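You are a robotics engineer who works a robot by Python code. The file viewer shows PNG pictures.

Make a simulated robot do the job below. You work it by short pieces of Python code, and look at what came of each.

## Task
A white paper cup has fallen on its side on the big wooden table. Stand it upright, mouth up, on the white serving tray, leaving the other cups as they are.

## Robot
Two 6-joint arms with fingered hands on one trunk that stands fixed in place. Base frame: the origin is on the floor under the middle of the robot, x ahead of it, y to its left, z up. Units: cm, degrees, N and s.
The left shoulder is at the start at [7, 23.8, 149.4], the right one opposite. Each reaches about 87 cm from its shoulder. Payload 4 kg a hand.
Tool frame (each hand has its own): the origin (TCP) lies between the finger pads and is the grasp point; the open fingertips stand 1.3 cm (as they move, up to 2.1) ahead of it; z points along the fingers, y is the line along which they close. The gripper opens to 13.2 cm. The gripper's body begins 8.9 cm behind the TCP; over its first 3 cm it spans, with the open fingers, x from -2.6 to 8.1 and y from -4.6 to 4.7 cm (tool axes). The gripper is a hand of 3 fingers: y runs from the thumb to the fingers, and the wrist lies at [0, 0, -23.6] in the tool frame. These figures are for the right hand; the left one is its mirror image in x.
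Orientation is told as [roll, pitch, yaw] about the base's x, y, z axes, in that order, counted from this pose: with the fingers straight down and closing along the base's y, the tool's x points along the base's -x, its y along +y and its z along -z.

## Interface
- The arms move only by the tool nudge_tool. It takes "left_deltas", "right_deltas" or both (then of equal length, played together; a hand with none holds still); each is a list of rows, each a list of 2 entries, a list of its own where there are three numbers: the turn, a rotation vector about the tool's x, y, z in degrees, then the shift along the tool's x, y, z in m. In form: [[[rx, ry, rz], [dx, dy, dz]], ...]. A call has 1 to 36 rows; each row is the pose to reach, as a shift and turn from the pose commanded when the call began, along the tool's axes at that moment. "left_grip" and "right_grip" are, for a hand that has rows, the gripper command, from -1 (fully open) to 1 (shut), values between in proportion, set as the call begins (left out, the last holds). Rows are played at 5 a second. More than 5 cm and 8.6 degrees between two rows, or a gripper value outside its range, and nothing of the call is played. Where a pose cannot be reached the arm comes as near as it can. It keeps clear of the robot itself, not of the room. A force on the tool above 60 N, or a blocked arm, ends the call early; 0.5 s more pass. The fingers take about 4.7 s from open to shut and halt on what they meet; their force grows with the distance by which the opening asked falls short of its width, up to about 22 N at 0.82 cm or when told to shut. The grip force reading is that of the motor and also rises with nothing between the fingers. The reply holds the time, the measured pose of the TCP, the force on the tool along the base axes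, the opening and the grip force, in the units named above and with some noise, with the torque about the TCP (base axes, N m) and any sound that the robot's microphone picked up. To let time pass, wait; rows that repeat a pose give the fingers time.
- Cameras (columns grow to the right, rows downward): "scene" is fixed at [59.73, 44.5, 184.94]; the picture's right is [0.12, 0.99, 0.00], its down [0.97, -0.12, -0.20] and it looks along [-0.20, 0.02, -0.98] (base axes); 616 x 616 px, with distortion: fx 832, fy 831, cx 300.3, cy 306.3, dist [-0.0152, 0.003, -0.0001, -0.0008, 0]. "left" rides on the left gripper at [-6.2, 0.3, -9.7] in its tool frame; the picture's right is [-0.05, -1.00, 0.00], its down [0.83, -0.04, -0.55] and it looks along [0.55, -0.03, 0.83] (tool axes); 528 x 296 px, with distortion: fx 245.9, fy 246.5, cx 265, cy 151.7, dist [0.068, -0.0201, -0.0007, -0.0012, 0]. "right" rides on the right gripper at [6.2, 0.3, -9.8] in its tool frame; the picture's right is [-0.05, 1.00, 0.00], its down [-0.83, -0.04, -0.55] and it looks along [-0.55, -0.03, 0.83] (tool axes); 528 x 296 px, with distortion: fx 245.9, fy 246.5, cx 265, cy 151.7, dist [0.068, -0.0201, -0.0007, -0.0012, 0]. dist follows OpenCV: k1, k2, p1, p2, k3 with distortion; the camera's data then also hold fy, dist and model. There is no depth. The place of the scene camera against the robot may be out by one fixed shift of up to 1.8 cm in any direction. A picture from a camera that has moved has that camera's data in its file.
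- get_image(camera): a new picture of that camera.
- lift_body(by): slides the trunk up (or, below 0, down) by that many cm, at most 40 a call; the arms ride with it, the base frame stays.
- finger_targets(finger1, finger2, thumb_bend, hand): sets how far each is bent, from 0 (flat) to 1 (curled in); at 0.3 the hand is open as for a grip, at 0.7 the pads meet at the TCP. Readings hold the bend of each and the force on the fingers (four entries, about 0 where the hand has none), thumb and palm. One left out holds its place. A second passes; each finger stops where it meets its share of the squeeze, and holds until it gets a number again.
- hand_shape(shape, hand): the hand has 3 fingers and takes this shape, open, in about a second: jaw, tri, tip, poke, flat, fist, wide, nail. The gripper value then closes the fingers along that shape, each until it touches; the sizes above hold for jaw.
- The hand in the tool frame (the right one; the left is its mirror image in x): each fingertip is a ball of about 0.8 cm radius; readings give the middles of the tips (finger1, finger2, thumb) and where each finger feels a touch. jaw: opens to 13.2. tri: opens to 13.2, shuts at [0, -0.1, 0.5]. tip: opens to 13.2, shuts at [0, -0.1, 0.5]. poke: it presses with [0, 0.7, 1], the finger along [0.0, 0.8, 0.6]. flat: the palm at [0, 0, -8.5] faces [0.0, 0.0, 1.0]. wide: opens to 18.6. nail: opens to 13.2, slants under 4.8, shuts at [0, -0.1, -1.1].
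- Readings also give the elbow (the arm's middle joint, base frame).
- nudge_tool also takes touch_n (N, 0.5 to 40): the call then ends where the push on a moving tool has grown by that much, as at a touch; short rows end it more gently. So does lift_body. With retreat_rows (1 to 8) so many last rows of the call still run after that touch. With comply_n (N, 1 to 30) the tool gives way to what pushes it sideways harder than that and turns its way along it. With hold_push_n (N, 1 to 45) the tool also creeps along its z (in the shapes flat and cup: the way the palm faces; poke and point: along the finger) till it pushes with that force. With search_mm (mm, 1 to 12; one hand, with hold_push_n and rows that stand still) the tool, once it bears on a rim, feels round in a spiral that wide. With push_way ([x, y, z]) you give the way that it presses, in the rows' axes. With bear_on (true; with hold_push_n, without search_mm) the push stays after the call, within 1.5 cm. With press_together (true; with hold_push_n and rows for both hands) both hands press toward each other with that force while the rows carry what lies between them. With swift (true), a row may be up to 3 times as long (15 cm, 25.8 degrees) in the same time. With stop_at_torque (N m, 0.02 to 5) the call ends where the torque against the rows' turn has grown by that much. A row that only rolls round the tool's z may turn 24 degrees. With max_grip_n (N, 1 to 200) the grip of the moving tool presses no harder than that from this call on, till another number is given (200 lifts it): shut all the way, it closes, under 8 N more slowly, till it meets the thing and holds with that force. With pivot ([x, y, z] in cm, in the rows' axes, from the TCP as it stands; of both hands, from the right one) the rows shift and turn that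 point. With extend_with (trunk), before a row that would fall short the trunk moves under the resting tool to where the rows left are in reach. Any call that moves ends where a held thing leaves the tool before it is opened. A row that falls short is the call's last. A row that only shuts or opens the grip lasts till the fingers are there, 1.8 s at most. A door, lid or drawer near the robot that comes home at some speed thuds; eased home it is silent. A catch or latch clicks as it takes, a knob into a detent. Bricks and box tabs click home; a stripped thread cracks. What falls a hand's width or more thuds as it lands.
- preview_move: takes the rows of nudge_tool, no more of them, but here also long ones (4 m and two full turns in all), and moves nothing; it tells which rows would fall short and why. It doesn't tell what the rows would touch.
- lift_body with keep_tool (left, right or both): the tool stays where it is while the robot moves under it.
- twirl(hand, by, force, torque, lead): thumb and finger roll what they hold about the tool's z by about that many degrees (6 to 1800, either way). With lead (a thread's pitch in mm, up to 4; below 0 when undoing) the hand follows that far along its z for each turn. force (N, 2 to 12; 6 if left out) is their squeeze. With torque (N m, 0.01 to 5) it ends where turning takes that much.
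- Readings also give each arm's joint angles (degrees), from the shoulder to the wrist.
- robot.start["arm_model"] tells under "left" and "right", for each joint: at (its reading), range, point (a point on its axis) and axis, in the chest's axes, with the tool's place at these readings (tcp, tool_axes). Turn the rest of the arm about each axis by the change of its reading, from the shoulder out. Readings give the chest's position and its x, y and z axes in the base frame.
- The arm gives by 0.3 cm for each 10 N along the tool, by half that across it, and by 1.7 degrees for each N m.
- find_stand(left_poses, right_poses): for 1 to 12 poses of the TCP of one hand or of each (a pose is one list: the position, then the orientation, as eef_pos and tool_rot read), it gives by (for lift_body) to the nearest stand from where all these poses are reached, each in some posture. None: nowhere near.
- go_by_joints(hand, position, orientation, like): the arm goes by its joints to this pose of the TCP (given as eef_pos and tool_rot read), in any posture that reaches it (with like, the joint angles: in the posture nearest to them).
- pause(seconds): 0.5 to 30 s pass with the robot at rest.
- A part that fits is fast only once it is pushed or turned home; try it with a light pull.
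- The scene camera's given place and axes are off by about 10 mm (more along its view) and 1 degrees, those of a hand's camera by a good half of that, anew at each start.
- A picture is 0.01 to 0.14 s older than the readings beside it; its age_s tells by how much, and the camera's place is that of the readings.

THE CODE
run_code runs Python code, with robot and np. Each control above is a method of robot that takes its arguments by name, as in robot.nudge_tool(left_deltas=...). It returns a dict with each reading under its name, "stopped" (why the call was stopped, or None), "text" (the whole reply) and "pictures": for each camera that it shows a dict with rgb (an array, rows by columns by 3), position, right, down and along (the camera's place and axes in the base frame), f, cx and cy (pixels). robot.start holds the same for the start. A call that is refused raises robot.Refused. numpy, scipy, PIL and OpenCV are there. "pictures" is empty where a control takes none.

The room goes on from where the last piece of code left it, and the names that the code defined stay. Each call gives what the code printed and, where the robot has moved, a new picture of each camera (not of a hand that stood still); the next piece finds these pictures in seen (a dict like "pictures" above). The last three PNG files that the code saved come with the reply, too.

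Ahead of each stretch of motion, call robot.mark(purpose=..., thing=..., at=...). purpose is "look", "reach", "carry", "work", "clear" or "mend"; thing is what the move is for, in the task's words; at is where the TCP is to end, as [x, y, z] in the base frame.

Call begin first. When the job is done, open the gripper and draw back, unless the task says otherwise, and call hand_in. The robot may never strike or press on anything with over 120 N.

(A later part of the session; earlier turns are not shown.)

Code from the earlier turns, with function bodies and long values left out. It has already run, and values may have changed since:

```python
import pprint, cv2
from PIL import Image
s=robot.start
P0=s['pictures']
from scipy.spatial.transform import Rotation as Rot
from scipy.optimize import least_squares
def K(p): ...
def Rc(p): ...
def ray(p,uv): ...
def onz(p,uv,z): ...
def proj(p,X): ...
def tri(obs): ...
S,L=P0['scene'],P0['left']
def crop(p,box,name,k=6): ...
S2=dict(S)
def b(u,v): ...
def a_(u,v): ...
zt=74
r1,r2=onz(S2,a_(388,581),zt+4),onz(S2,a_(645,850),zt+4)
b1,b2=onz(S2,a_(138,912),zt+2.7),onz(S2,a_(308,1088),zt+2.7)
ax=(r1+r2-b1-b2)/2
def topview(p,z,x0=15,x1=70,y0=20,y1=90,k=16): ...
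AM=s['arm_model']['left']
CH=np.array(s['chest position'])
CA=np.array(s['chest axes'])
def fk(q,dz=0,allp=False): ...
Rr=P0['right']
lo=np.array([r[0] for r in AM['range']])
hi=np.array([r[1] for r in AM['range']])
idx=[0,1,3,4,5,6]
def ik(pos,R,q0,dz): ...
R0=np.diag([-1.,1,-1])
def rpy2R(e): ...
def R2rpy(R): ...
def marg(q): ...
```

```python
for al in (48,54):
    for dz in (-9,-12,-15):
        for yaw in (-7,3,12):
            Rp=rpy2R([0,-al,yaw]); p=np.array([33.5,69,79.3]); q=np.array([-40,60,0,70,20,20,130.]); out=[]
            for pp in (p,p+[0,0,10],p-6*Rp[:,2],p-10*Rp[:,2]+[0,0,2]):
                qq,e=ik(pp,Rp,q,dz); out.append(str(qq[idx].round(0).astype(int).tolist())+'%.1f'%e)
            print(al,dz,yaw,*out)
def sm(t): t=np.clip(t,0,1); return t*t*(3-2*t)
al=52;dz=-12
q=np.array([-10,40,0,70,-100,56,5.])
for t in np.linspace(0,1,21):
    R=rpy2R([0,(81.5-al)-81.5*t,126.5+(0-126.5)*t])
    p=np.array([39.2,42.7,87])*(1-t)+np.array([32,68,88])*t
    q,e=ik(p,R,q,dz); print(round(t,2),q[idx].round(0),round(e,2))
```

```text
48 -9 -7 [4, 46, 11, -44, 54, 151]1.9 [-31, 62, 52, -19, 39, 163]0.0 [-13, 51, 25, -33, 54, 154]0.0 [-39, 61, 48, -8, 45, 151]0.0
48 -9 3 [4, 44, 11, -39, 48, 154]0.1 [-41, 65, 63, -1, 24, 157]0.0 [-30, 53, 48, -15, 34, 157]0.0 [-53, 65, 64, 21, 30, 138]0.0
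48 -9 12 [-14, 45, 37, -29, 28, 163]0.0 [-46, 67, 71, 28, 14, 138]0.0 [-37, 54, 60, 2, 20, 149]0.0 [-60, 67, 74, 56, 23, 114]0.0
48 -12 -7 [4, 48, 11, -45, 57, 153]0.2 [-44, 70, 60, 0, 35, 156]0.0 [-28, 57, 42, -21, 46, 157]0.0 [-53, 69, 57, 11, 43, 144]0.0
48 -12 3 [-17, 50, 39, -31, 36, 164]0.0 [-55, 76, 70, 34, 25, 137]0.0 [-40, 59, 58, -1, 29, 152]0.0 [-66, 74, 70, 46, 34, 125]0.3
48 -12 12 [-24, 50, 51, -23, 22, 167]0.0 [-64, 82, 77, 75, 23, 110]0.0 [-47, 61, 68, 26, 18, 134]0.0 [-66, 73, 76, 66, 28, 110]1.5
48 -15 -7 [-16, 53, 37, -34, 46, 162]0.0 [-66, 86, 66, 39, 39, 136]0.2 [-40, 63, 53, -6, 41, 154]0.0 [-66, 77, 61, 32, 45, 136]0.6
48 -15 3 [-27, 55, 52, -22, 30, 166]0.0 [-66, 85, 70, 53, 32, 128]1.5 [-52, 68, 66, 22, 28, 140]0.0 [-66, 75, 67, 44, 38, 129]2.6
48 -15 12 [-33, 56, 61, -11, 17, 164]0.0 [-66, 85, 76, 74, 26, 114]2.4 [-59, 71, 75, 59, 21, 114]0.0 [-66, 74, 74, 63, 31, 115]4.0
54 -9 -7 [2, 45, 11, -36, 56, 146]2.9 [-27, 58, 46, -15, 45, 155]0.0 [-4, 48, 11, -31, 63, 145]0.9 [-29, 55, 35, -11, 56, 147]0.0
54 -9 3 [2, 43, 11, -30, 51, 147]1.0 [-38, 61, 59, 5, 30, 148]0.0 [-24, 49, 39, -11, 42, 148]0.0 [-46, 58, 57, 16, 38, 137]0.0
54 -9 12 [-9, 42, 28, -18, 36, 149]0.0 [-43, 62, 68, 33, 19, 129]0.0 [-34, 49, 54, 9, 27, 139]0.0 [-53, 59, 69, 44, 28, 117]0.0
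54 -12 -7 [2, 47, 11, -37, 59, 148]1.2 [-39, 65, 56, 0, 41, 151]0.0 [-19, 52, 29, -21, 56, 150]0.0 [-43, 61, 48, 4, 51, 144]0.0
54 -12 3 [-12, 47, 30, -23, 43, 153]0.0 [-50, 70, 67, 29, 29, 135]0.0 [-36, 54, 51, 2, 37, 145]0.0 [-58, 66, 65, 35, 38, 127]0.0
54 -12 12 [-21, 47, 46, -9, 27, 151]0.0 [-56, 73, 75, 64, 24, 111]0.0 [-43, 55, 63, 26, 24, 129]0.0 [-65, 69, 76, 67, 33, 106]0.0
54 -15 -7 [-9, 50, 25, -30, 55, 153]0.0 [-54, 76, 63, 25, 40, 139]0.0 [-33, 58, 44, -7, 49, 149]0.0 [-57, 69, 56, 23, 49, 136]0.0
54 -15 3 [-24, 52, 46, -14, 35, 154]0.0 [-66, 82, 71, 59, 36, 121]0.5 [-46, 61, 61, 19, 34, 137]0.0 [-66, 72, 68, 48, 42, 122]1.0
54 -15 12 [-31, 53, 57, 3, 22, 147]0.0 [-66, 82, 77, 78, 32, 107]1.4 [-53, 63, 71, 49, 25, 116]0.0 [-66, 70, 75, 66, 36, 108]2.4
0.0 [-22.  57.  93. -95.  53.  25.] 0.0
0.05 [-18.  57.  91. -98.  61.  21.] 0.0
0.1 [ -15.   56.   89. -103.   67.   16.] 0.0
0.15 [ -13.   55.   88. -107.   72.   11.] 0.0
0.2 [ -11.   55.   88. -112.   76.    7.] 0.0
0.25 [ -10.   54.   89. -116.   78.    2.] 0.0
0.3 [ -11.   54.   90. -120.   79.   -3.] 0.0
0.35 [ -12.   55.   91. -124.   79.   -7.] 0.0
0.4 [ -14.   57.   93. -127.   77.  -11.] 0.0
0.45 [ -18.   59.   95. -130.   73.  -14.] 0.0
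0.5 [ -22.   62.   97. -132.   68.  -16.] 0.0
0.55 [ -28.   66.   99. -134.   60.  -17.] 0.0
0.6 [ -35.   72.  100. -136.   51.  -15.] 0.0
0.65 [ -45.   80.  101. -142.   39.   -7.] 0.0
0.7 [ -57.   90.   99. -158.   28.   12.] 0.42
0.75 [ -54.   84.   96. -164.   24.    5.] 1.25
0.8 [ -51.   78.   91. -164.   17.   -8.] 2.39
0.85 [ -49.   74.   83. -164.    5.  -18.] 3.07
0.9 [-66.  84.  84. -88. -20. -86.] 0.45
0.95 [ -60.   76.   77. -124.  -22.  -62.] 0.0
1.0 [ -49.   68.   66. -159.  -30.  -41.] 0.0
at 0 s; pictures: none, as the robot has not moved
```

```python
last=robot.start
def cur(): return np.array(last['left_eef_pos']),rpy2R(last['left_tool_rot'])
def rows_of(poses,base=None):
    p0,Rb=cur() if base is None else base
    return [[Rot.from_matrix(Rb.T@R).as_rotvec(degrees=True).tolist(),(Rb.T@(p-p0)/100).tolist()] for p,R in poses]
def trap(n,a=.25):
    t=(np.arange(n)+.5)/n; v=np.minimum(1,np.minimum(t,1-t)/a); return np.cumsum(v)/v.sum()
def rint(Ra,Rb,t,tr=None):
    za,zb=Ra[:,2],Rb[:,2]; c=np.cross(za,zb); n=np.linalg.norm(c)
    sw=c/n*np.arctan2(n,za@zb) if n>1e-9 else np.zeros(3)
    tw=Rot.from_matrix((Rot.from_rotvec(sw).as_matrix()@Ra).T@Rb).as_rotvec()
    return Rot.from_rotvec(sw*t).as_matrix()@Ra@Rot.from_rotvec(tw*(t if tr is None else tr)).as_matrix()
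def show(r):
    global last; last=r
    for k in r:
        if k.startswith('left') or k in('stopped','clock','chest position','right_eef_pos','right_contact_force') or 'sound' in k: print(k,r[k])
al=52
Rg=rpy2R([0,81.5-al,126.5]); pg=np.array([39.2,42.7,77.6]); ppre=pg-11*Rg[:,2]
# model check of the carry
q=np.array([-10,40,0,70,-100,56,5.]); Rp=rpy2R([0,-al,6])
for t in np.linspace(0,1,11):
    q,e=ik(np.array([39.2,42.7,85])*(1-t)+np.array([32,68,88])*t,rint(Rg,Rp,t),q,-13); print(round(t,2),q[idx].round(0),round(e,2))
robot.mark(purpose='reach',thing='fallen white paper cup',at=pg.tolist())
show(robot.lift_body(by=-13))
p0,Ra=cur()
poses=[(p0+(ppre-p0)*(1-(1-t)**2),rint(Ra,Rg,t)) for t in trap(22)]
rows=rows_of(poses)
pv=robot.preview_move(left_deltas=rows); print(pv['text'])
q=np.array(last['left_joint angles'])
for p,R in poses[::3]:
    q,e=ik(p,R,q,-13); print(q[idx].round(0),round(e,2))
```

```text
0.0 [-21.  55.  91. -96.  54.  23.] 0.0
0.1 [-27.  61.  92. -90.  44.   8.] 0.0
0.2 [-35.  67.  92. -82.  34.  -9.] 0.0
0.3 [-43.  74.  92. -68.  23. -31.] 0.0
0.4 [-52.  80.  91. -35.  13. -72.] 0.0
0.5 [ -64.   90.   89.   43.   15. -155.] 0.09
0.6 [ -63.   86.   86.   44.   17. -172.] 0.41
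0.7 [ -56.   78.   81.   24.   17. -172.] 1.18
0.8 [ -48.   71.   74.    4.   20. -172.] 2.46
0.9 [ -41.   67.   67.  -13.   22. -172.] 4.45
1.0 [ -36.   66.   66.  -27.   18. -172.] 6.97
stopped None
clock 2.1
left_eef_pos [34.36, 51.8, 91.41]
left_tool_rot [-0.1, 0.1, 0.0]
left_contact_force [-0.1, 0.8, 0.6]
left_moment [-0.02, -0.03, 0.03]
left_opening 13.19
left_gripper_force 0.0
left_shape jaw
left_bend [0.3, 0.3, 0.3]
left_finger forces [0.0, 0.1, 0.1, 0.0, 0.0, 0.1]
left_fingertips [[-1.19, 7.43, 0.59], [1.13, 7.34, 0.48], [-0.09, -7.45, 0.41]]
left_joint angles [-34.5, 85.7, 0.0, 102.7, -102.6, 57.4, -74.9]
left_elbow [8.27, 55.79, 132.95]
right_eef_pos [43.2, -23.67, 77.34]
right_contact_force [0.2, -0.1, 0.6]
chest position [0.22, 0.17, 136.28]
every row is in reach
left fingertips at the last pose, as now bent (base frame): [[29.4, 43.2, 86.3], [30.6, 41.5, 87.5], [42.0, 51.3, 87.0]]
[ -31.   81.  102. -105.   62.  -76.] 0.0
[ -30.   79.  102. -105.   60.  -67.] 0.0
[ -31.   77.  100. -103.   57.  -49.] 0.0
[-32.  75.  99. -99.  52. -31.] 0.0
[-33.  74.  97. -92.  48. -14.] 0.0
[-34.  73.  95. -84.  44.   0.] 0.0
[-35.  73.  92. -76.  42.  10.] 0.0
[-36.  72.  91. -73.  41.  14.] 0.0
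at 2 s; pictures: scene, right, left
```

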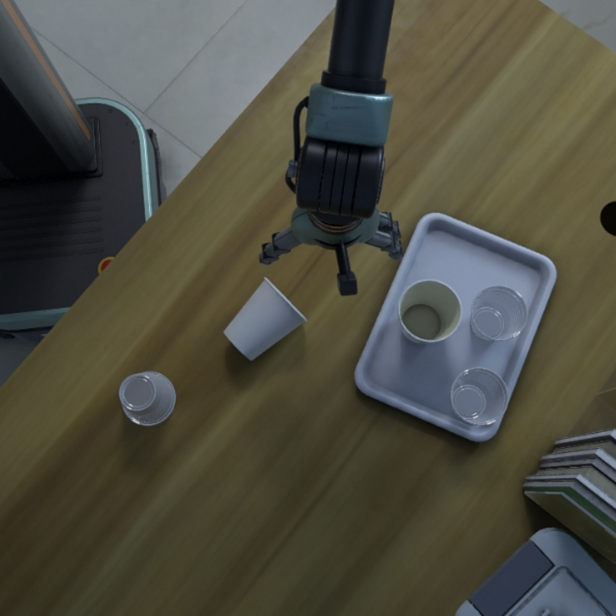

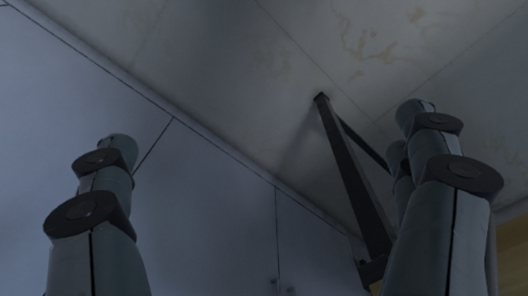

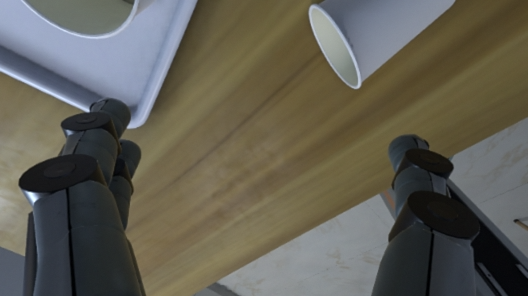

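```python
P1=dict(seen)
show(robot.nudge_tool(left_deltas=rows))
```

```text
stopped None
clock 7.6
left_eef_pos [35.77, 46.95, 87.27]
left_tool_rot [0.0, 29.3, 126.6]
left_contact_force [0.6, -0.4, -0.4]
left_moment [0.02, -0.02, -0.02]
left_opening 13.19
left_gripper_force 0.0
left_shape jaw
left_bend [0.3, 0.3, 0.3]
left_finger forces [0.0, 0.0, 0.1, 0.0, 0.0, 0.0]
left_fingertips [[-1.19, 7.43, 0.59], [1.13, 7.34, 0.48], [-0.09, -7.45, 0.41]]
left_joint angles [-38.3, 74.8, 0.0, 92.8, -70.5, 38.6, 13.5]
left_elbow [4.04, 54.64, 128.18]
right_eef_pos [43.18, -23.82, 77.33]
right_contact_force [-1.0, 0.2, -0.5]
left joints allow a turn about the tool's z of [180.0, -160.0]
chest position [0.19, 0.18, 136.28]
at 8 s; pictures: scene, left
```

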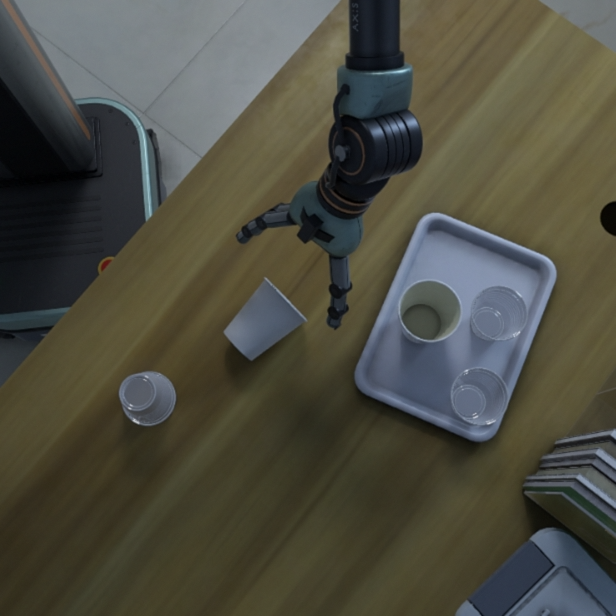

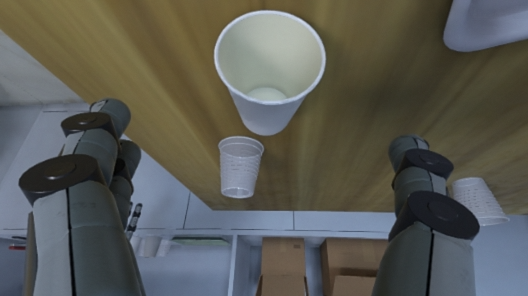

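```python
P2=dict(seen)
crop(P2['left'],(190,0,350,150),'a.png',7)
crop(P1['left'],(0,0,470,140),'b.png',4)
crop(P2['left'],(0,0,528,296),'c.png',3)
```

```text
at 8 s; pictures: a.png, b.png, c.png
```

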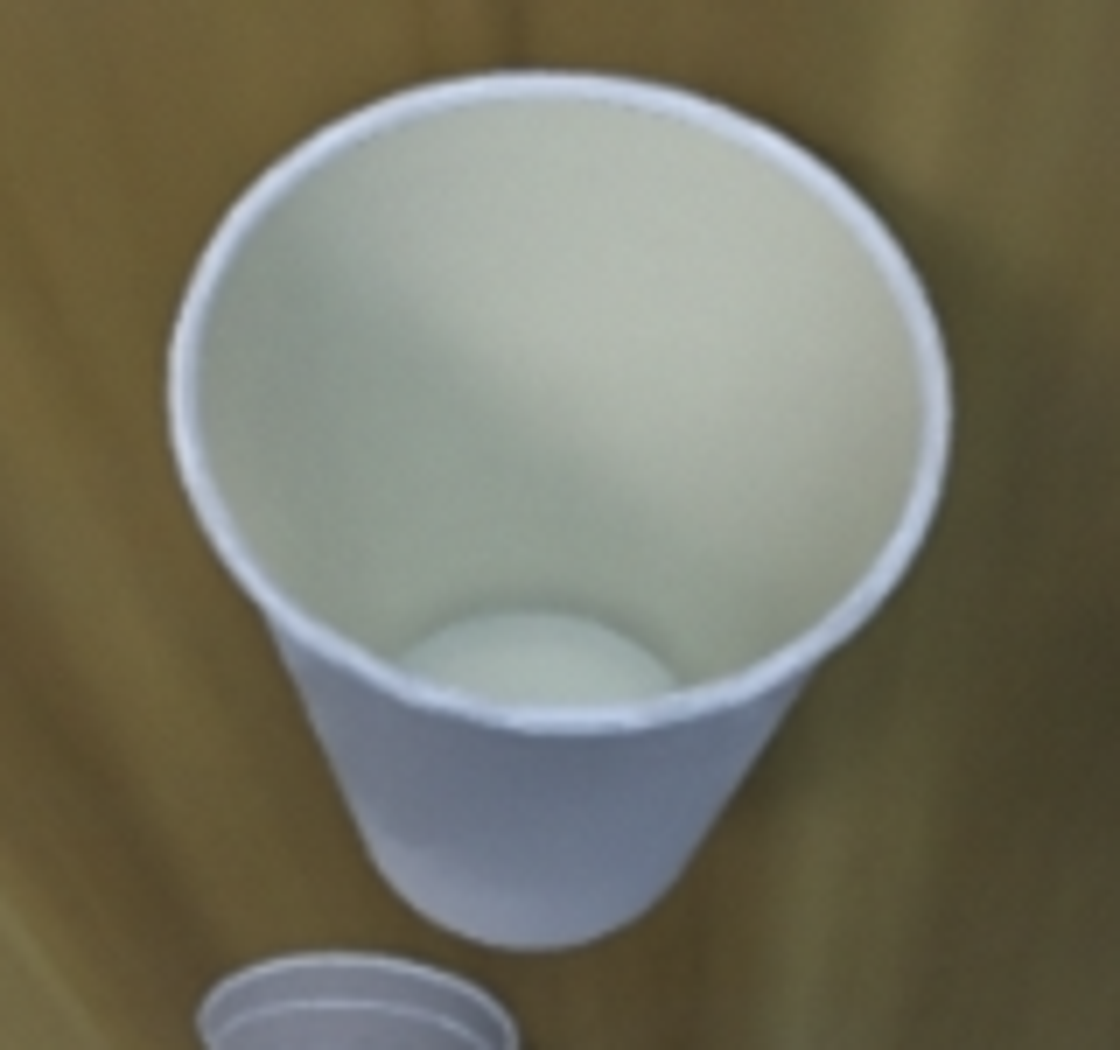

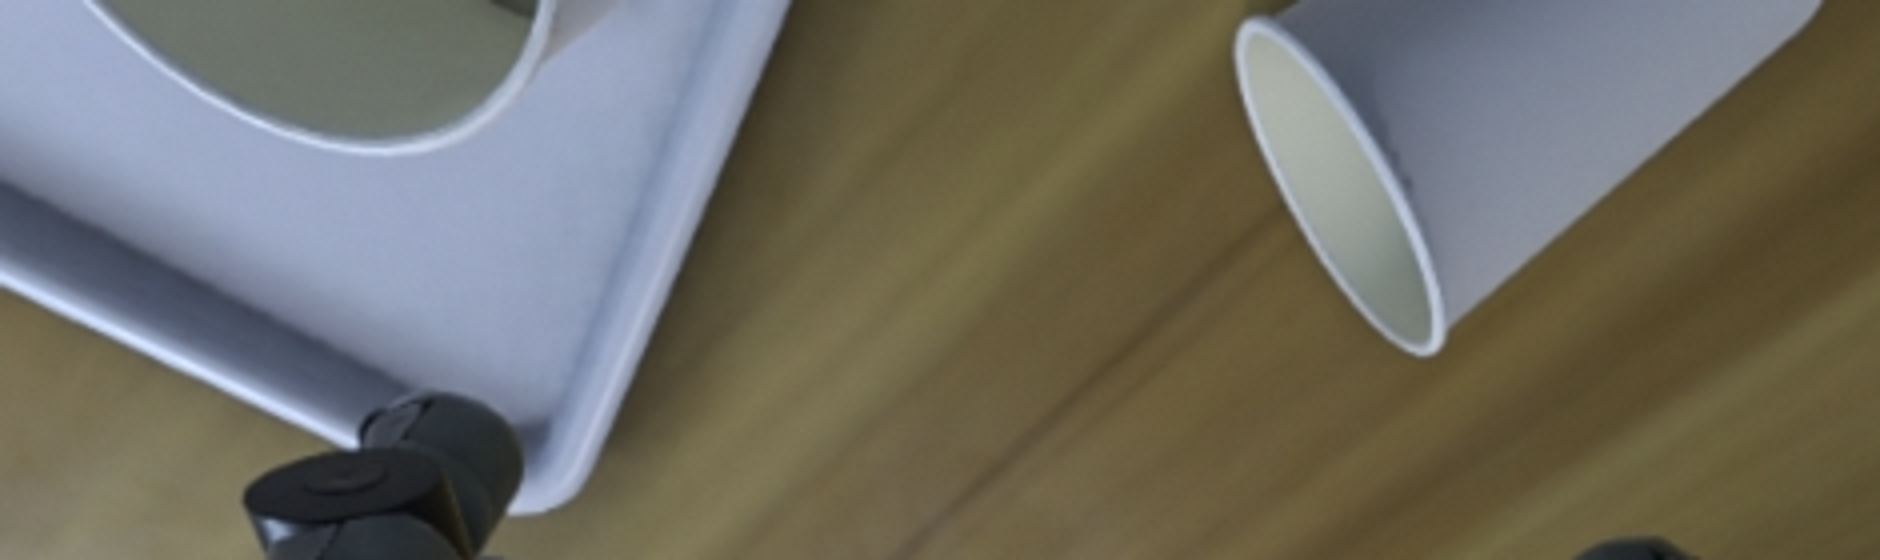

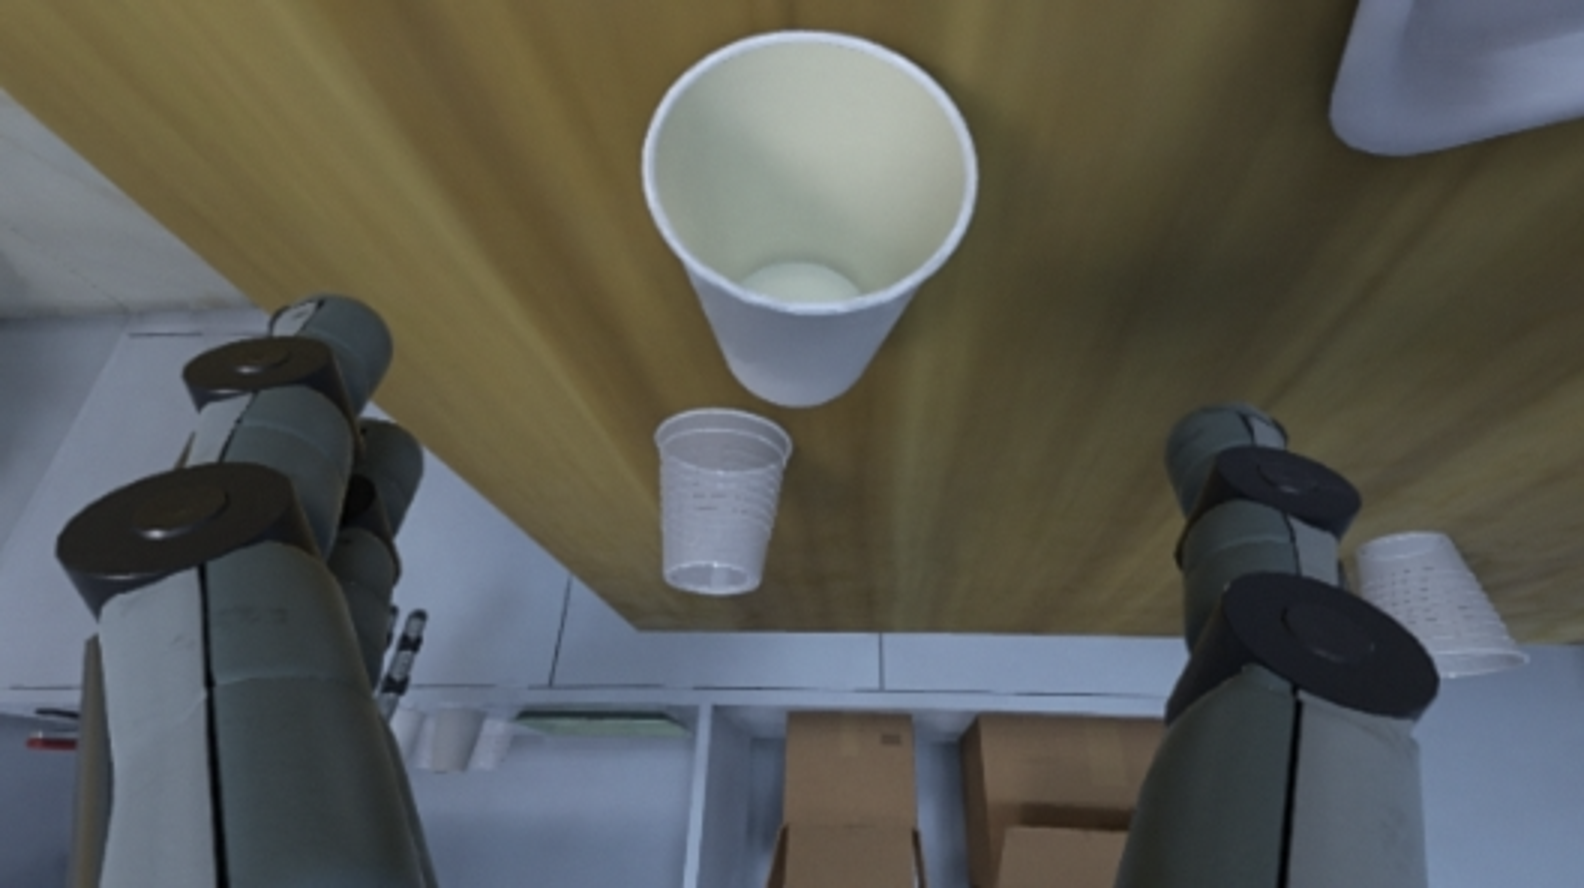

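```python
def px(pts,k,off=(0,0)): return (np.array(pts,float)+.5)/k-.5+np.array(off)
def adj(p,c):
    q=dict(p); R=Rc(p); q['position']=np.array(p['position'])+R.T@c[:3]
    R2=Rot.from_rotvec(np.radians(c[3:6])).as_matrix()@R; q['right'],q['down'],q['along']=R2; return q
TH=np.linspace(0,2*np.pi,121)
def circ(c,u,r):
    e=np.cross(u,[1,0,0.01]); e/=np.linalg.norm(e); f=np.cross(u,e)
    return np.array(c)+r*(np.outer(np.cos(TH),e)+np.outer(np.sin(TH),f))
def dcurve(uv,pts):
    A=uv[:-1];D=uv[1:]-A;out=[]
    for p in pts:
        t=np.clip(((p-A)*D).sum(1)/((D*D).sum(1)+1e-12),0,1);E=p-A-t[:,None]*D;d=np.linalg.norm(E,axis=1);i=d.argmin()
        out.append(d[i]*np.sign(D[i,0]*E[i,1]-D[i,1]*E[i,0]))
    return np.array(out)
def vis(p,X):
    Xc=(X-p['position'])@Rc(p).T; return (Xc[:,2]>1)&(np.linalg.norm(Xc[:,:2],axis=1)/Xc[:,2]<1.6)
def dc(p,X,pts): return dcurve(proj(p,X[vis(p,X)]),pts)
def rrect(cx,cy,yaw,Lh,Wh,r,z):
    P=[]
    for k,(sx,sy) in enumerate(((1,1),(-1,1),(-1,-1),(1,-1))):
        for t in np.linspace(0,90,10): 
            a=np.radians(90*k+t);P.append([sx*(Lh-r)+r*np.cos(a),sy*(Wh-r)+r*np.sin(a)])
    P.append(P[0]);P=np.array(P);Q=[]
    for a,b_ in zip(P[:-1],P[1:]):
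        n=12 if np.linalg.norm(a-b_)>4 else 1
        Q+= [a+(b_-a)*i/n for i in range(n)]
    Q=np.array(Q+[P[0]]);c,s_=np.cos(np.radians(yaw)),np.sin(np.radians(yaw))
    return np.c_[cx+Q[:,0]*c-Q[:,1]*s_,cy+Q[:,0]*s_+Q[:,1]*c,np.full(len(Q),z)]
rim2=px([(545,84),(400,108),(290,170),(205,280),(182,390),(210,510),(290,615),(420,692),(570,720),(720,695),(850,620),(920,510),(936,400),(900,270),(810,170),(690,105)],7,(190,0))
base2=px([(380,872),(430,922),(530,952),(620,932),(675,880)],7,(190,0))
rim1=px([(1256,23),(1241,55),(1257,130),(1303,225),(1370,318),(1425,349),(1439,318),(1418,240),(1370,150),(1310,62)],4)
rim0=px([(889,10),(903,62),(940,125),(977,161),(984,140),(962,82),(925,22)],3)
pap1=px([(92,2),(170,72),(270,126),(380,148),(470,126),(525,68),(546,5)],4)
pap0=px([(395,2),(440,37),(490,48),(535,35),(562,3)],3)
papS=px([(450,452),(340,495),(297,600),(340,712),(450,758),(560,715),(605,605),(560,497)],5,(340,190))
trS=px([(470,112),(410,140),(300,365),(190,635),(75,910),(95,1003),(400,1142),(690,1260),(780,1215),(950,785),(1083,430),(1040,328),(790,218)],5,(340,190))
tr0=px([(92,5),(130,68),(300,168),(470,260),(505,268),(540,248),(600,120),(652,3)],3)
tr1=px([(3,283),(180,365),(350,443),(540,513),(582,487),(690,245),(790,3)],4)
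tr2=px([(1358,3),(1331,105),(1350,147),(1400,156),(1580,119)],3)
tipsT=np.array([[-1.19,7.43,.59],[1.13,7.34,.48],[-.09,-7.45,.41]])
poseP=[(np.array([34.37,51.88,104.46]),rpy2R([-.1,.1,0])),(np.array([34.36,51.8,91.41]),rpy2R([-.1,.1,0])),(np.array([35.77,46.95,87.27]),rpy2R([0,29.3,126.6]))]
tipout=[px([(325,293),(365,305),(390,340)],3),px([(385,420),(412,435),(423,462)],3),px([(1167,450),(1185,417),(1225,403)],3)]
def uvec(yaw,el): y,e=np.radians([yaw,el]); return np.array([np.cos(y)*np.cos(e),np.sin(y)*np.cos(e),np.sin(e)])
def res(x,verbose=False):
    ch,cs=x[:6],x[6:12];c=x[12:15];yaw,rt,rb,h=x[15:19];pc=x[19:22];tr=x[22:29]
    el=np.degrees(np.arctan2(rt+.13-rb,h));u=uvec(yaw,el)
    L0,L1,L2=[adj(P['left'],ch) for P in (P0,P1,P2)];Sx=adj(S,cs)
    rim=circ(c,u,rt);bs=circ(c-h*u,u,rb);w=np.array([-np.sin(np.radians(yaw)),np.cos(np.radians(yaw)),0])
    o={}
    o['rim']=np.r_[dc(L2,rim,rim2),dc(L1,rim,rim1),dc(L0,rim,rim0)]/.7
    o['base']=np.r_[dc(L2,bs,base2),dc(L1,bs,px([(1818,8)],4))]/.7
    o['S']=(proj(Sx,[c+w*(rt+.13),c-w*(rt+.13),c-h*u+w*rb,c-h*u-w*rb])-px([(388,582),(643,849),(139,912),(308,1087)],6,(200,180))).ravel()/.5
    pr=circ(pc,np.array([0,0,1.]),rt)
    o['pap']=np.r_[dc(L1,pr,pap1),dc(L0,pr,pap0),dc(Sx,pr,papS)]/.7
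    T=rrect(*tr)
    o['tray']=np.r_[dc(Sx,T,trS),dc(L0,T,tr0),dc(L1,T,tr1),dc(L2,T,tr2)]/1.
    t=[]
    for i in range(3):
        X=poseP[2][0]+poseP[2][1]@tipsT[i]
        for uv in tipout[i]:
            oo,d=ray(L2,uv);t.append(np.linalg.norm(np.cross(X-oo,d))-.82)
    o['tips']=np.array(t)/.1
    o['tipS']=np.r_[proj(Sx,poseP[0][0]+poseP[0][1]@tipsT[2])[0]-(261,222.5),proj(Sx,poseP[0][0]+poseP[0][1]@tipsT[0])[0]-(409.5,217),proj(Sx,poseP[2][0]+poseP[2][1]@tipsT[2])[0]-(334,322)]/2
    o['prior']=np.r_[ch[:3]/.4,ch[3:]/.5,cs[:3]/1.2,cs[3:]/.8]
    if verbose:
        for k,v in o.items(): print(k,v.round(1))
        print('el',el,'table z',c[2]-(rt+.13)*np.cos(np.radians(el)))
    return np.concatenate(list(o.values()))
x0=np.r_[np.zeros(12),36.8,45.9,78,126.5,4,2.7,9,41.6,63.7,83.3,42.2,68.3,-30.5,13.8,10.3,2.5,76]
sol=least_squares(res,x0,loss='soft_l1');X=sol.x;res(X,True)
np.set_printoptions(suppress=True,linewidth=150)
print(X[:12].round(2));print(X[12:19].round(2),X[19:22].round(2),X[22:].round(2))
print(np.sqrt(np.diag(np.linalg.inv(sol.jac.T@sol.jac))).round(2))
```

```text
Traceback (most recent call last):
  File "code10", line 71, in <module>
    sol=least_squares(res,x0,loss='soft_l1');X=sol.x;res(X,True)
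  File "code10", line 55, in res
    o['pap']=np.r_[dc(L1,pr,pap1),dc(L0,pr,pap0),dc(Sx,pr,papS)]/.7
                   ~~^^^^^^^^^^^^
  File "code10", line 18, in dc
    def dc(p,X,pts): return dcurve(proj(p,X[vis(p,X)]),pts)
                                   ~~~~^^^^^^^^^^^^^^^
  File "code2", line 13, in proj
    uv,_=cv2.projectPoints(Xc,np.zeros(3),np.zeros(3),K(p),np.array(p['dist'])); return uv[:,0]
                                                                                        ~~^^^^^
TypeError: 'NoneType' object is not subscriptable
at 8 s; pictures: none, as the robot has not moved
```

```python
np.set_printoptions(suppress=True,linewidth=150)
bd=np.r_[np.full(12,3),2,2,2,6,.6,.6,1,2,2,2,2,2,4,1.5,1.5,1.5,2]
sol=least_squares(res,x0,bounds=(x0-bd,x0+bd));X=sol.x;res(X,True)
print(X[:12].round(2));print(X[12:19].round(2),X[19:22].round(2),X[22:].round(2))
print(np.sqrt(np.diag(np.linalg.inv(sol.jac.T@sol.jac))).round(2))
```

```text
rim [-0.4 -0.1 -0.   0.1  0.1  0.  -0.2 -0.4 -0.3 -0.2  0.7  0.  -0.4  0.2 -0.1  0.2  0.1 -0.8  0.2  0.4  0.8  0.   0.2  0.2 -0.9  0.  -0.7  0.6 -0.2
 -0.9  0.7  0.6  0.1]
base [ 0.   0.2  0.2  0.4 -0.4 -0.5]
S [ 0.3  1.3 -0.5 -0.6  0.5 -0.2 -0.5  0.1]
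pap [-0.2  0.6  0.2 -0.   0.5  0.3 -0.2 -0.4  0.5 -0.2 -0.1 -0.7 -0.5 -0.6 -0.8  0.6  0.3 -0.4 -0.8 -0.1]
tray [-0.7 -1.   0.2 -0.4 -0.1  0.5 -0.5 -0.3 -0.7 -0.3 -0.   0.5  1.3  0.6  1.2  1.4  0.7  0.3 -0.4 -0.1 -0.2 -1.1 -1.3 -1.5  0.4 -0.1  0.5  0.8  0.2
 -0.5 -0.1  0.1  0.6]
tips [ 0.1 -0.1 -0.5  0.6  0.  -0.9  0.   0.4  0.7]
tipS [ 0.9  0.8  0.4  0.9 -0.1 -1.4]
prior [ 0.3 -0.4 -2.5  0.1 -0.1  0.5  1.2 -0.1  0.3  0.1  0.7  0.6]
el 8.613298188829813 table z 74.72812977306081
[ 0.13 -0.17 -1.01  0.04 -0.04  0.24  1.48 -0.06  0.42  0.06  0.56  0.5 ]
[ 36.92  45.8   78.69 126.93   3.87   2.67   8.83] [41.46 63.38 83.72] [ 42.3   67.91 -29.84  13.56   9.98   2.86  76.33]
[0.06 0.05 0.07 0.12 0.2  0.23 0.5  0.48 0.51 0.26 0.27 0.29 0.04 0.03 0.1  0.34 0.03 0.03 0.08 0.09 0.09 0.15 0.11 0.1  0.37 0.1  0.07 0.16 0.15]
at 8 s; pictures: none, as the robot has not moved
```

```python
ch,cs=X[:6],X[6:12];c=X[12:15];u=uvec(X[15],8.6)
Rg=rpy2R([0,81.4-al,X[15]]); pg=c-4.0*u-0.2*Rg[:,2]; print(pg)
robot.mark(purpose='reach',thing='fallen white paper cup',at=pg.round(1).tolist())
p0,Ra=cur()
rows=rows_of([(p0+(pg-p0)*t,rint(Ra,Rg,t)) for t in trap(9,.35)])
show(robot.nudge_tool(left_deltas=rows,left_grip=-0.5))
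```

```text
[39.23532224 42.71903777 78.26215311]
stopped None
clock 9.7
left_eef_pos [39.23, 42.64, 78.42]
left_tool_rot [0.0, 29.3, 126.5]
left_contact_force [0.6, -0.4, 0.3]
left_moment [-0.01, -0.01, 0.01]
left_opening 9.79
left_gripper_force 0.0
left_shape jaw
left_bend [0.4, 0.4, 0.41]
left_finger forces [0.0, 0.0, 0.1, 0.0, 0.0, 0.0]
left_fingertips [[-1.2, 5.67, 0.57], [1.17, 5.66, 0.61], [-0.03, -5.94, 0.37]]
left_joint angles [-13.7, 42.9, 0.0, 78.6, -103.7, 57.2, 13.7]
left_elbow [4.25, 45.58, 113.11]
right_eef_pos [43.18, -23.83, 77.34]
right_contact_force [-0.4, -0.1, -0.1]
left joints allow a turn about the tool's z of [180.0, -160.0]
chest position [0.2, 0.14, 136.28]
at 10 s; pictures: scene, left
```

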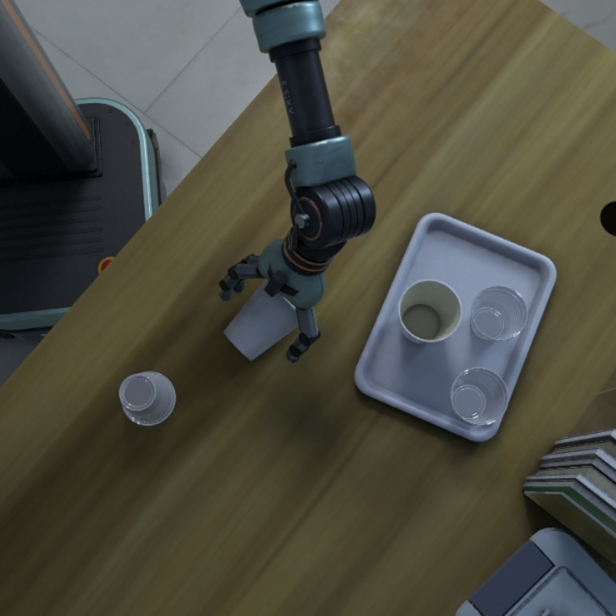

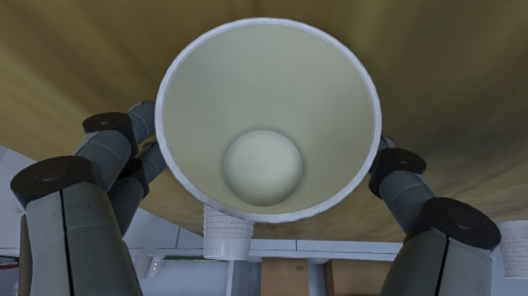

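```python
P3=dict(seen); pose3=cur()
Z=[[0,0,0],[0,0,0]]
show(robot.nudge_tool(left_deltas=[Z]*2,left_grip=1,max_grip_n=4))
im=cv2.resize(P3['left']['rgb'],None,fx=3,fy=3,interpolation=cv2.INTER_CUBIC)
for C in (circ(c,u,X[16]),circ(c-X[18]*u,u,X[17])):
    for p in proj(adj(P3['left'],ch),C): cv2.circle(im,tuple(((p+.5)*3-.5).round().astype(int).tolist()),1,(255,0,0),-1)
Image.fromarray(im).save('a.png')
```

```text
stopped None
clock 12.2
left_eef_pos [39.2, 42.64, 78.4]
left_tool_rot [0.0, 29.3, 126.6]
left_contact_force [0.8, 0.7, -0.4]
left_mean force [-0.12, 0.16, 0.15]
left_moment [-0.01, 0.0, -0.01]
left_opening 6.06
left_gripper_force 4.0
left_shape jaw
left_bend [0.53, 0.54, 0.5]
left_finger forces [1.6, 1.3, 0.0, 0.0, 2.8, 0.0]
left_fingertips [[-1.23, 3.55, 0.55], [1.18, 3.47, 0.5], [0.0, -4.26, 0.42]]
left_touch [[-1.17, 2.9, 0.42], [1.01, 2.87, 0.55], [-0.08, -3.48, 0.16]]
left_joint angles [-13.8, 42.9, 0.0, 78.6, -103.8, 57.1, 13.7]
left_elbow [4.25, 45.58, 113.11]
right_eef_pos [43.18, -23.82, 77.33]
right_contact_force [0.1, -0.6, -0.3]
left joints allow a turn about the tool's z of [180.0, -160.0]
chest position [0.2, 0.15, 136.28]
at 12 s; pictures: scene, left, a.png
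```

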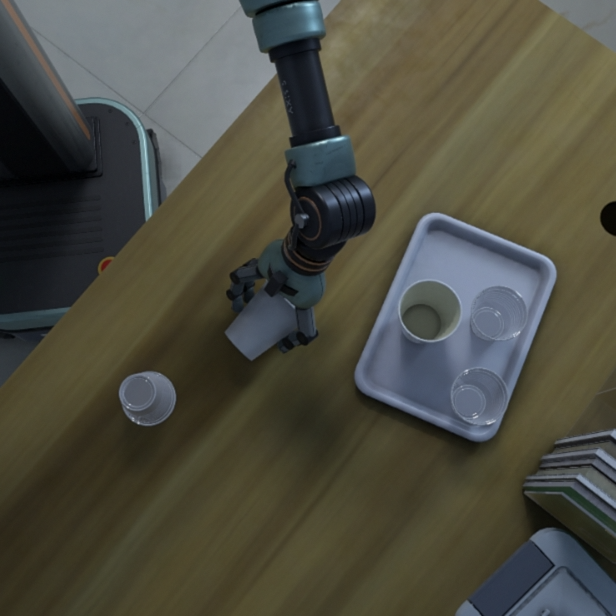

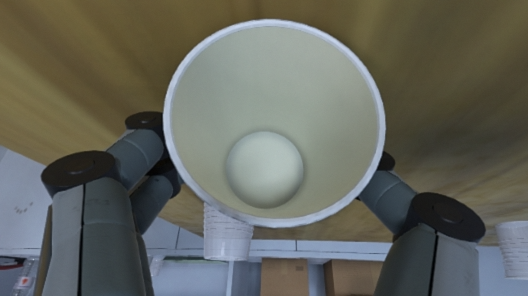

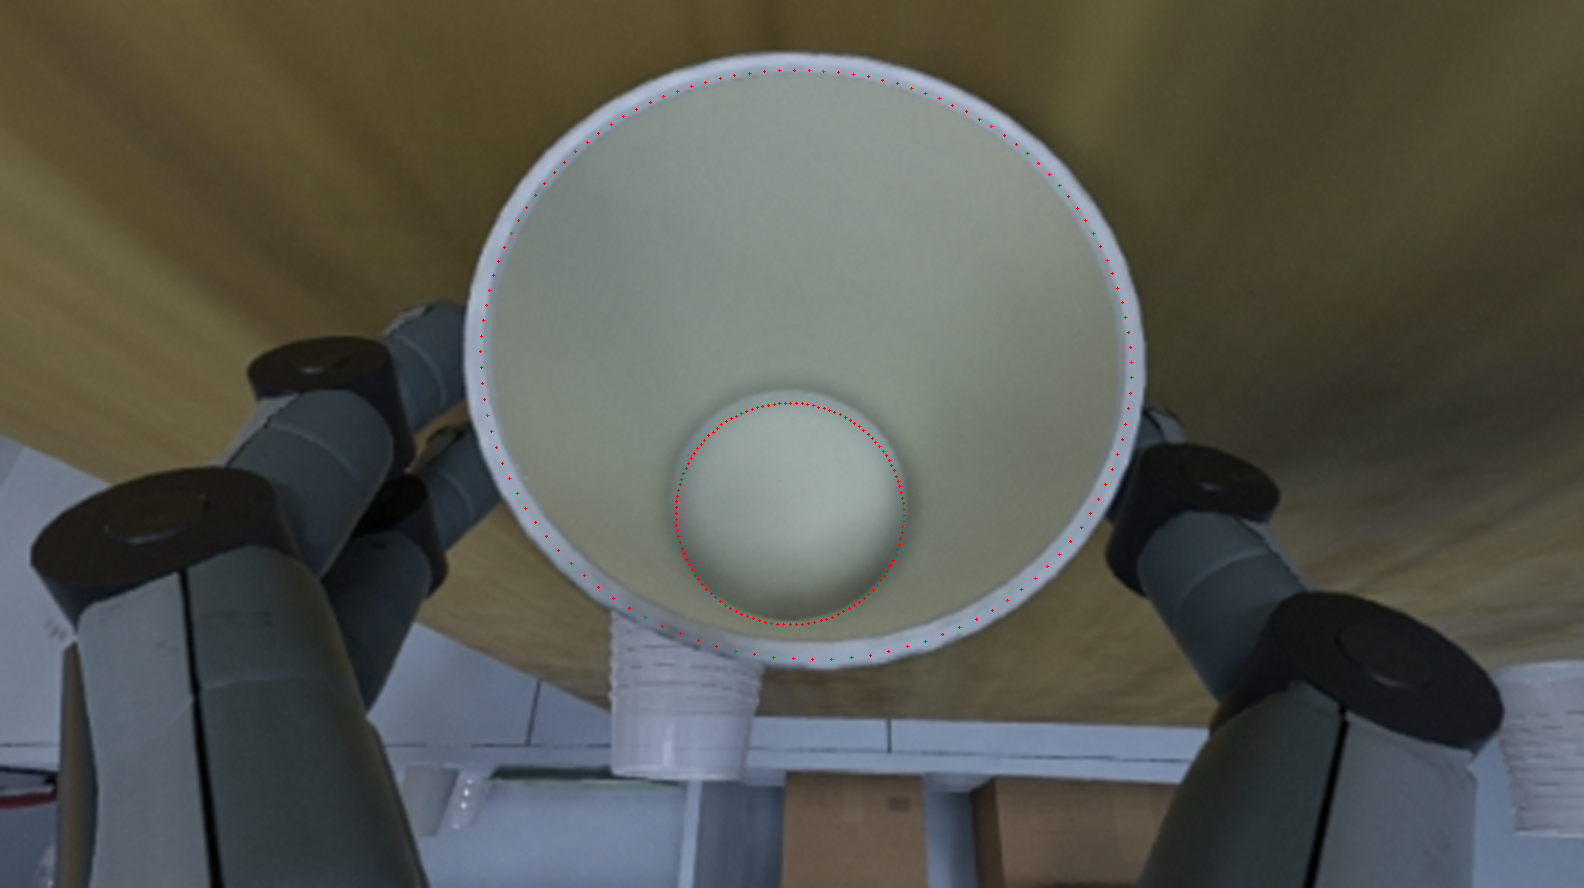

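```python
P4=dict(seen); pose4=cur(); Sx=adj(S,cs)
def rimfit(P,pose,c0,u0,draw=None):
    # cup pose in the tool frame from the rim's outer edge and the inner bottom
    cam=adj(P,ch); g=cv2.GaussianBlur(P['rgb'][...,2].astype(np.float32),(0,0),.8); p,R=pose
    cT,uT=np.array(c0),np.array(u0)
    from scipy.ndimage import map_coordinates as mc
    for it in range(3):
        uv=proj(cam,circ(p+R@cT,R@uT,3.9))[:-1:3]; m=uv.mean(0); pts=[]
        for q in uv:
            d=(q-m)/np.linalg.norm(q-m); s_=np.arange(-12,12,.25); v=mc(g,[q[1]+s_*d[1],q[0]+s_*d[0]],order=1)
            v=np.convolve(v,np.r_[-np.ones(10),np.ones(20),-np.ones(10)],'valid'); pts.append(q+d*(s_[v.argmax()+19]+.125))
        pts=np.array(pts)
        def f(x):
            uu=Rot.from_rotvec(np.radians(x[3:])).apply(u0)
            return np.r_[dc(cam,circ(p+R@x[:3],R@uu,3.9),pts),x[3:]/20]
        r=least_squares(f,np.r_[cT,0,0,0],loss='soft_l1',f_scale=.5); cT=r.x[:3]; uT=Rot.from_rotvec(np.radians(r.x[3:])).apply(u0)
    if draw:
        im=cv2.resize(P['rgb'],None,fx=3,fy=3,interpolation=cv2.INTER_CUBIC)
        for C in (circ(p+R@cT,R@uT,3.9),circ(p+R@(cT-8.3*uT),R@uT,2.67)):
            for q in proj(cam,C): cv2.circle(im,tuple(((q+.5)*3-.5).round().astype(int).tolist()),1,(255,0,0),-1)
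        Image.fromarray(im).save(draw)
    return cT,uT,np.median(abs(r.fun))
c3=pose3[1].T@(c-pose3[0]);u3=pose3[1].T@u;print(c3,u3)
print(rimfit(P3['left'],pose3,c3,u3))
cT,uT,e=rimfit(P4['left'],pose4,c3,u3,'a.png');print(cT,uT,e)
cups={'paper':(onz(Sx,b(450,605),83.7),4.0),'clear1':(onz(Sx,b(797,615),82.5),3.55),'clear2':(onz(Sx,b(696,1032),82.5),3.55)}
print(cups,onz(Sx,b(738,668),75.2),onz(Sx,b(407,668),75.6))
k=40;x0_,y0_=24,56
im=topview(Sx,75.0,x0_,50,y0_,86,k)
def W(p): return (int((p[1]-y0_)*k),int((p[0]-x0_)*k))
for n,(p,r) in cups.items(): cv2.circle(im,W(p),int(r*k),(255,0,0),2)
spot=np.array([33.6,68.9])
cv2.circle(im,W(spot),int(4*k),(0,255,0),2);cv2.circle(im,W(spot),int(2.67*k),(0,160,0),2)
Image.fromarray(im).save('top.png')
im=topview(adj(L,ch),75.0,x0_,50,y0_,86,k);cv2.circle(im,W(spot),int(2.67*k),(0,160,0),2);Image.fromarray(im).save('top2.png')
print({n:np.linalg.norm(p[:2]-spot)-r-4 for n,(p,r) in cups.items()})
```

```text
[-3.28578533 -0.02220942 -2.14897768] [-0.78905957  0.00745567 -0.61427144]
(array([-3.40140204, -0.00951522, -2.21914268]), array([-0.79121107,  0.00188293, -0.61154027]), np.float64(0.1315491020024459))
[-3.20424132 -0.27790488 -2.22456036] [-0.7575593  -0.03072088 -0.65204304] 0.12832107021342926
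{'paper': (array([41.51561947, 63.34998073, 83.7       ]), 4.0), 'clear1': (array([42.54648499, 72.13508576, 82.5       ]), 3.55), 'clear2': (array([52.55898163, 68.00684574, 82.5       ]), 3.55)} [42.56057546 72.20805962 75.2       ] [41.61254101 63.36189057 75.6       ]
{'paper': np.float64(1.6674580717762595), 'clear1': np.float64(1.9634312147804733), 'clear2': np.float64(11.430008134933857)}
at 12 s; pictures: a.png, top.png, top2.png
```

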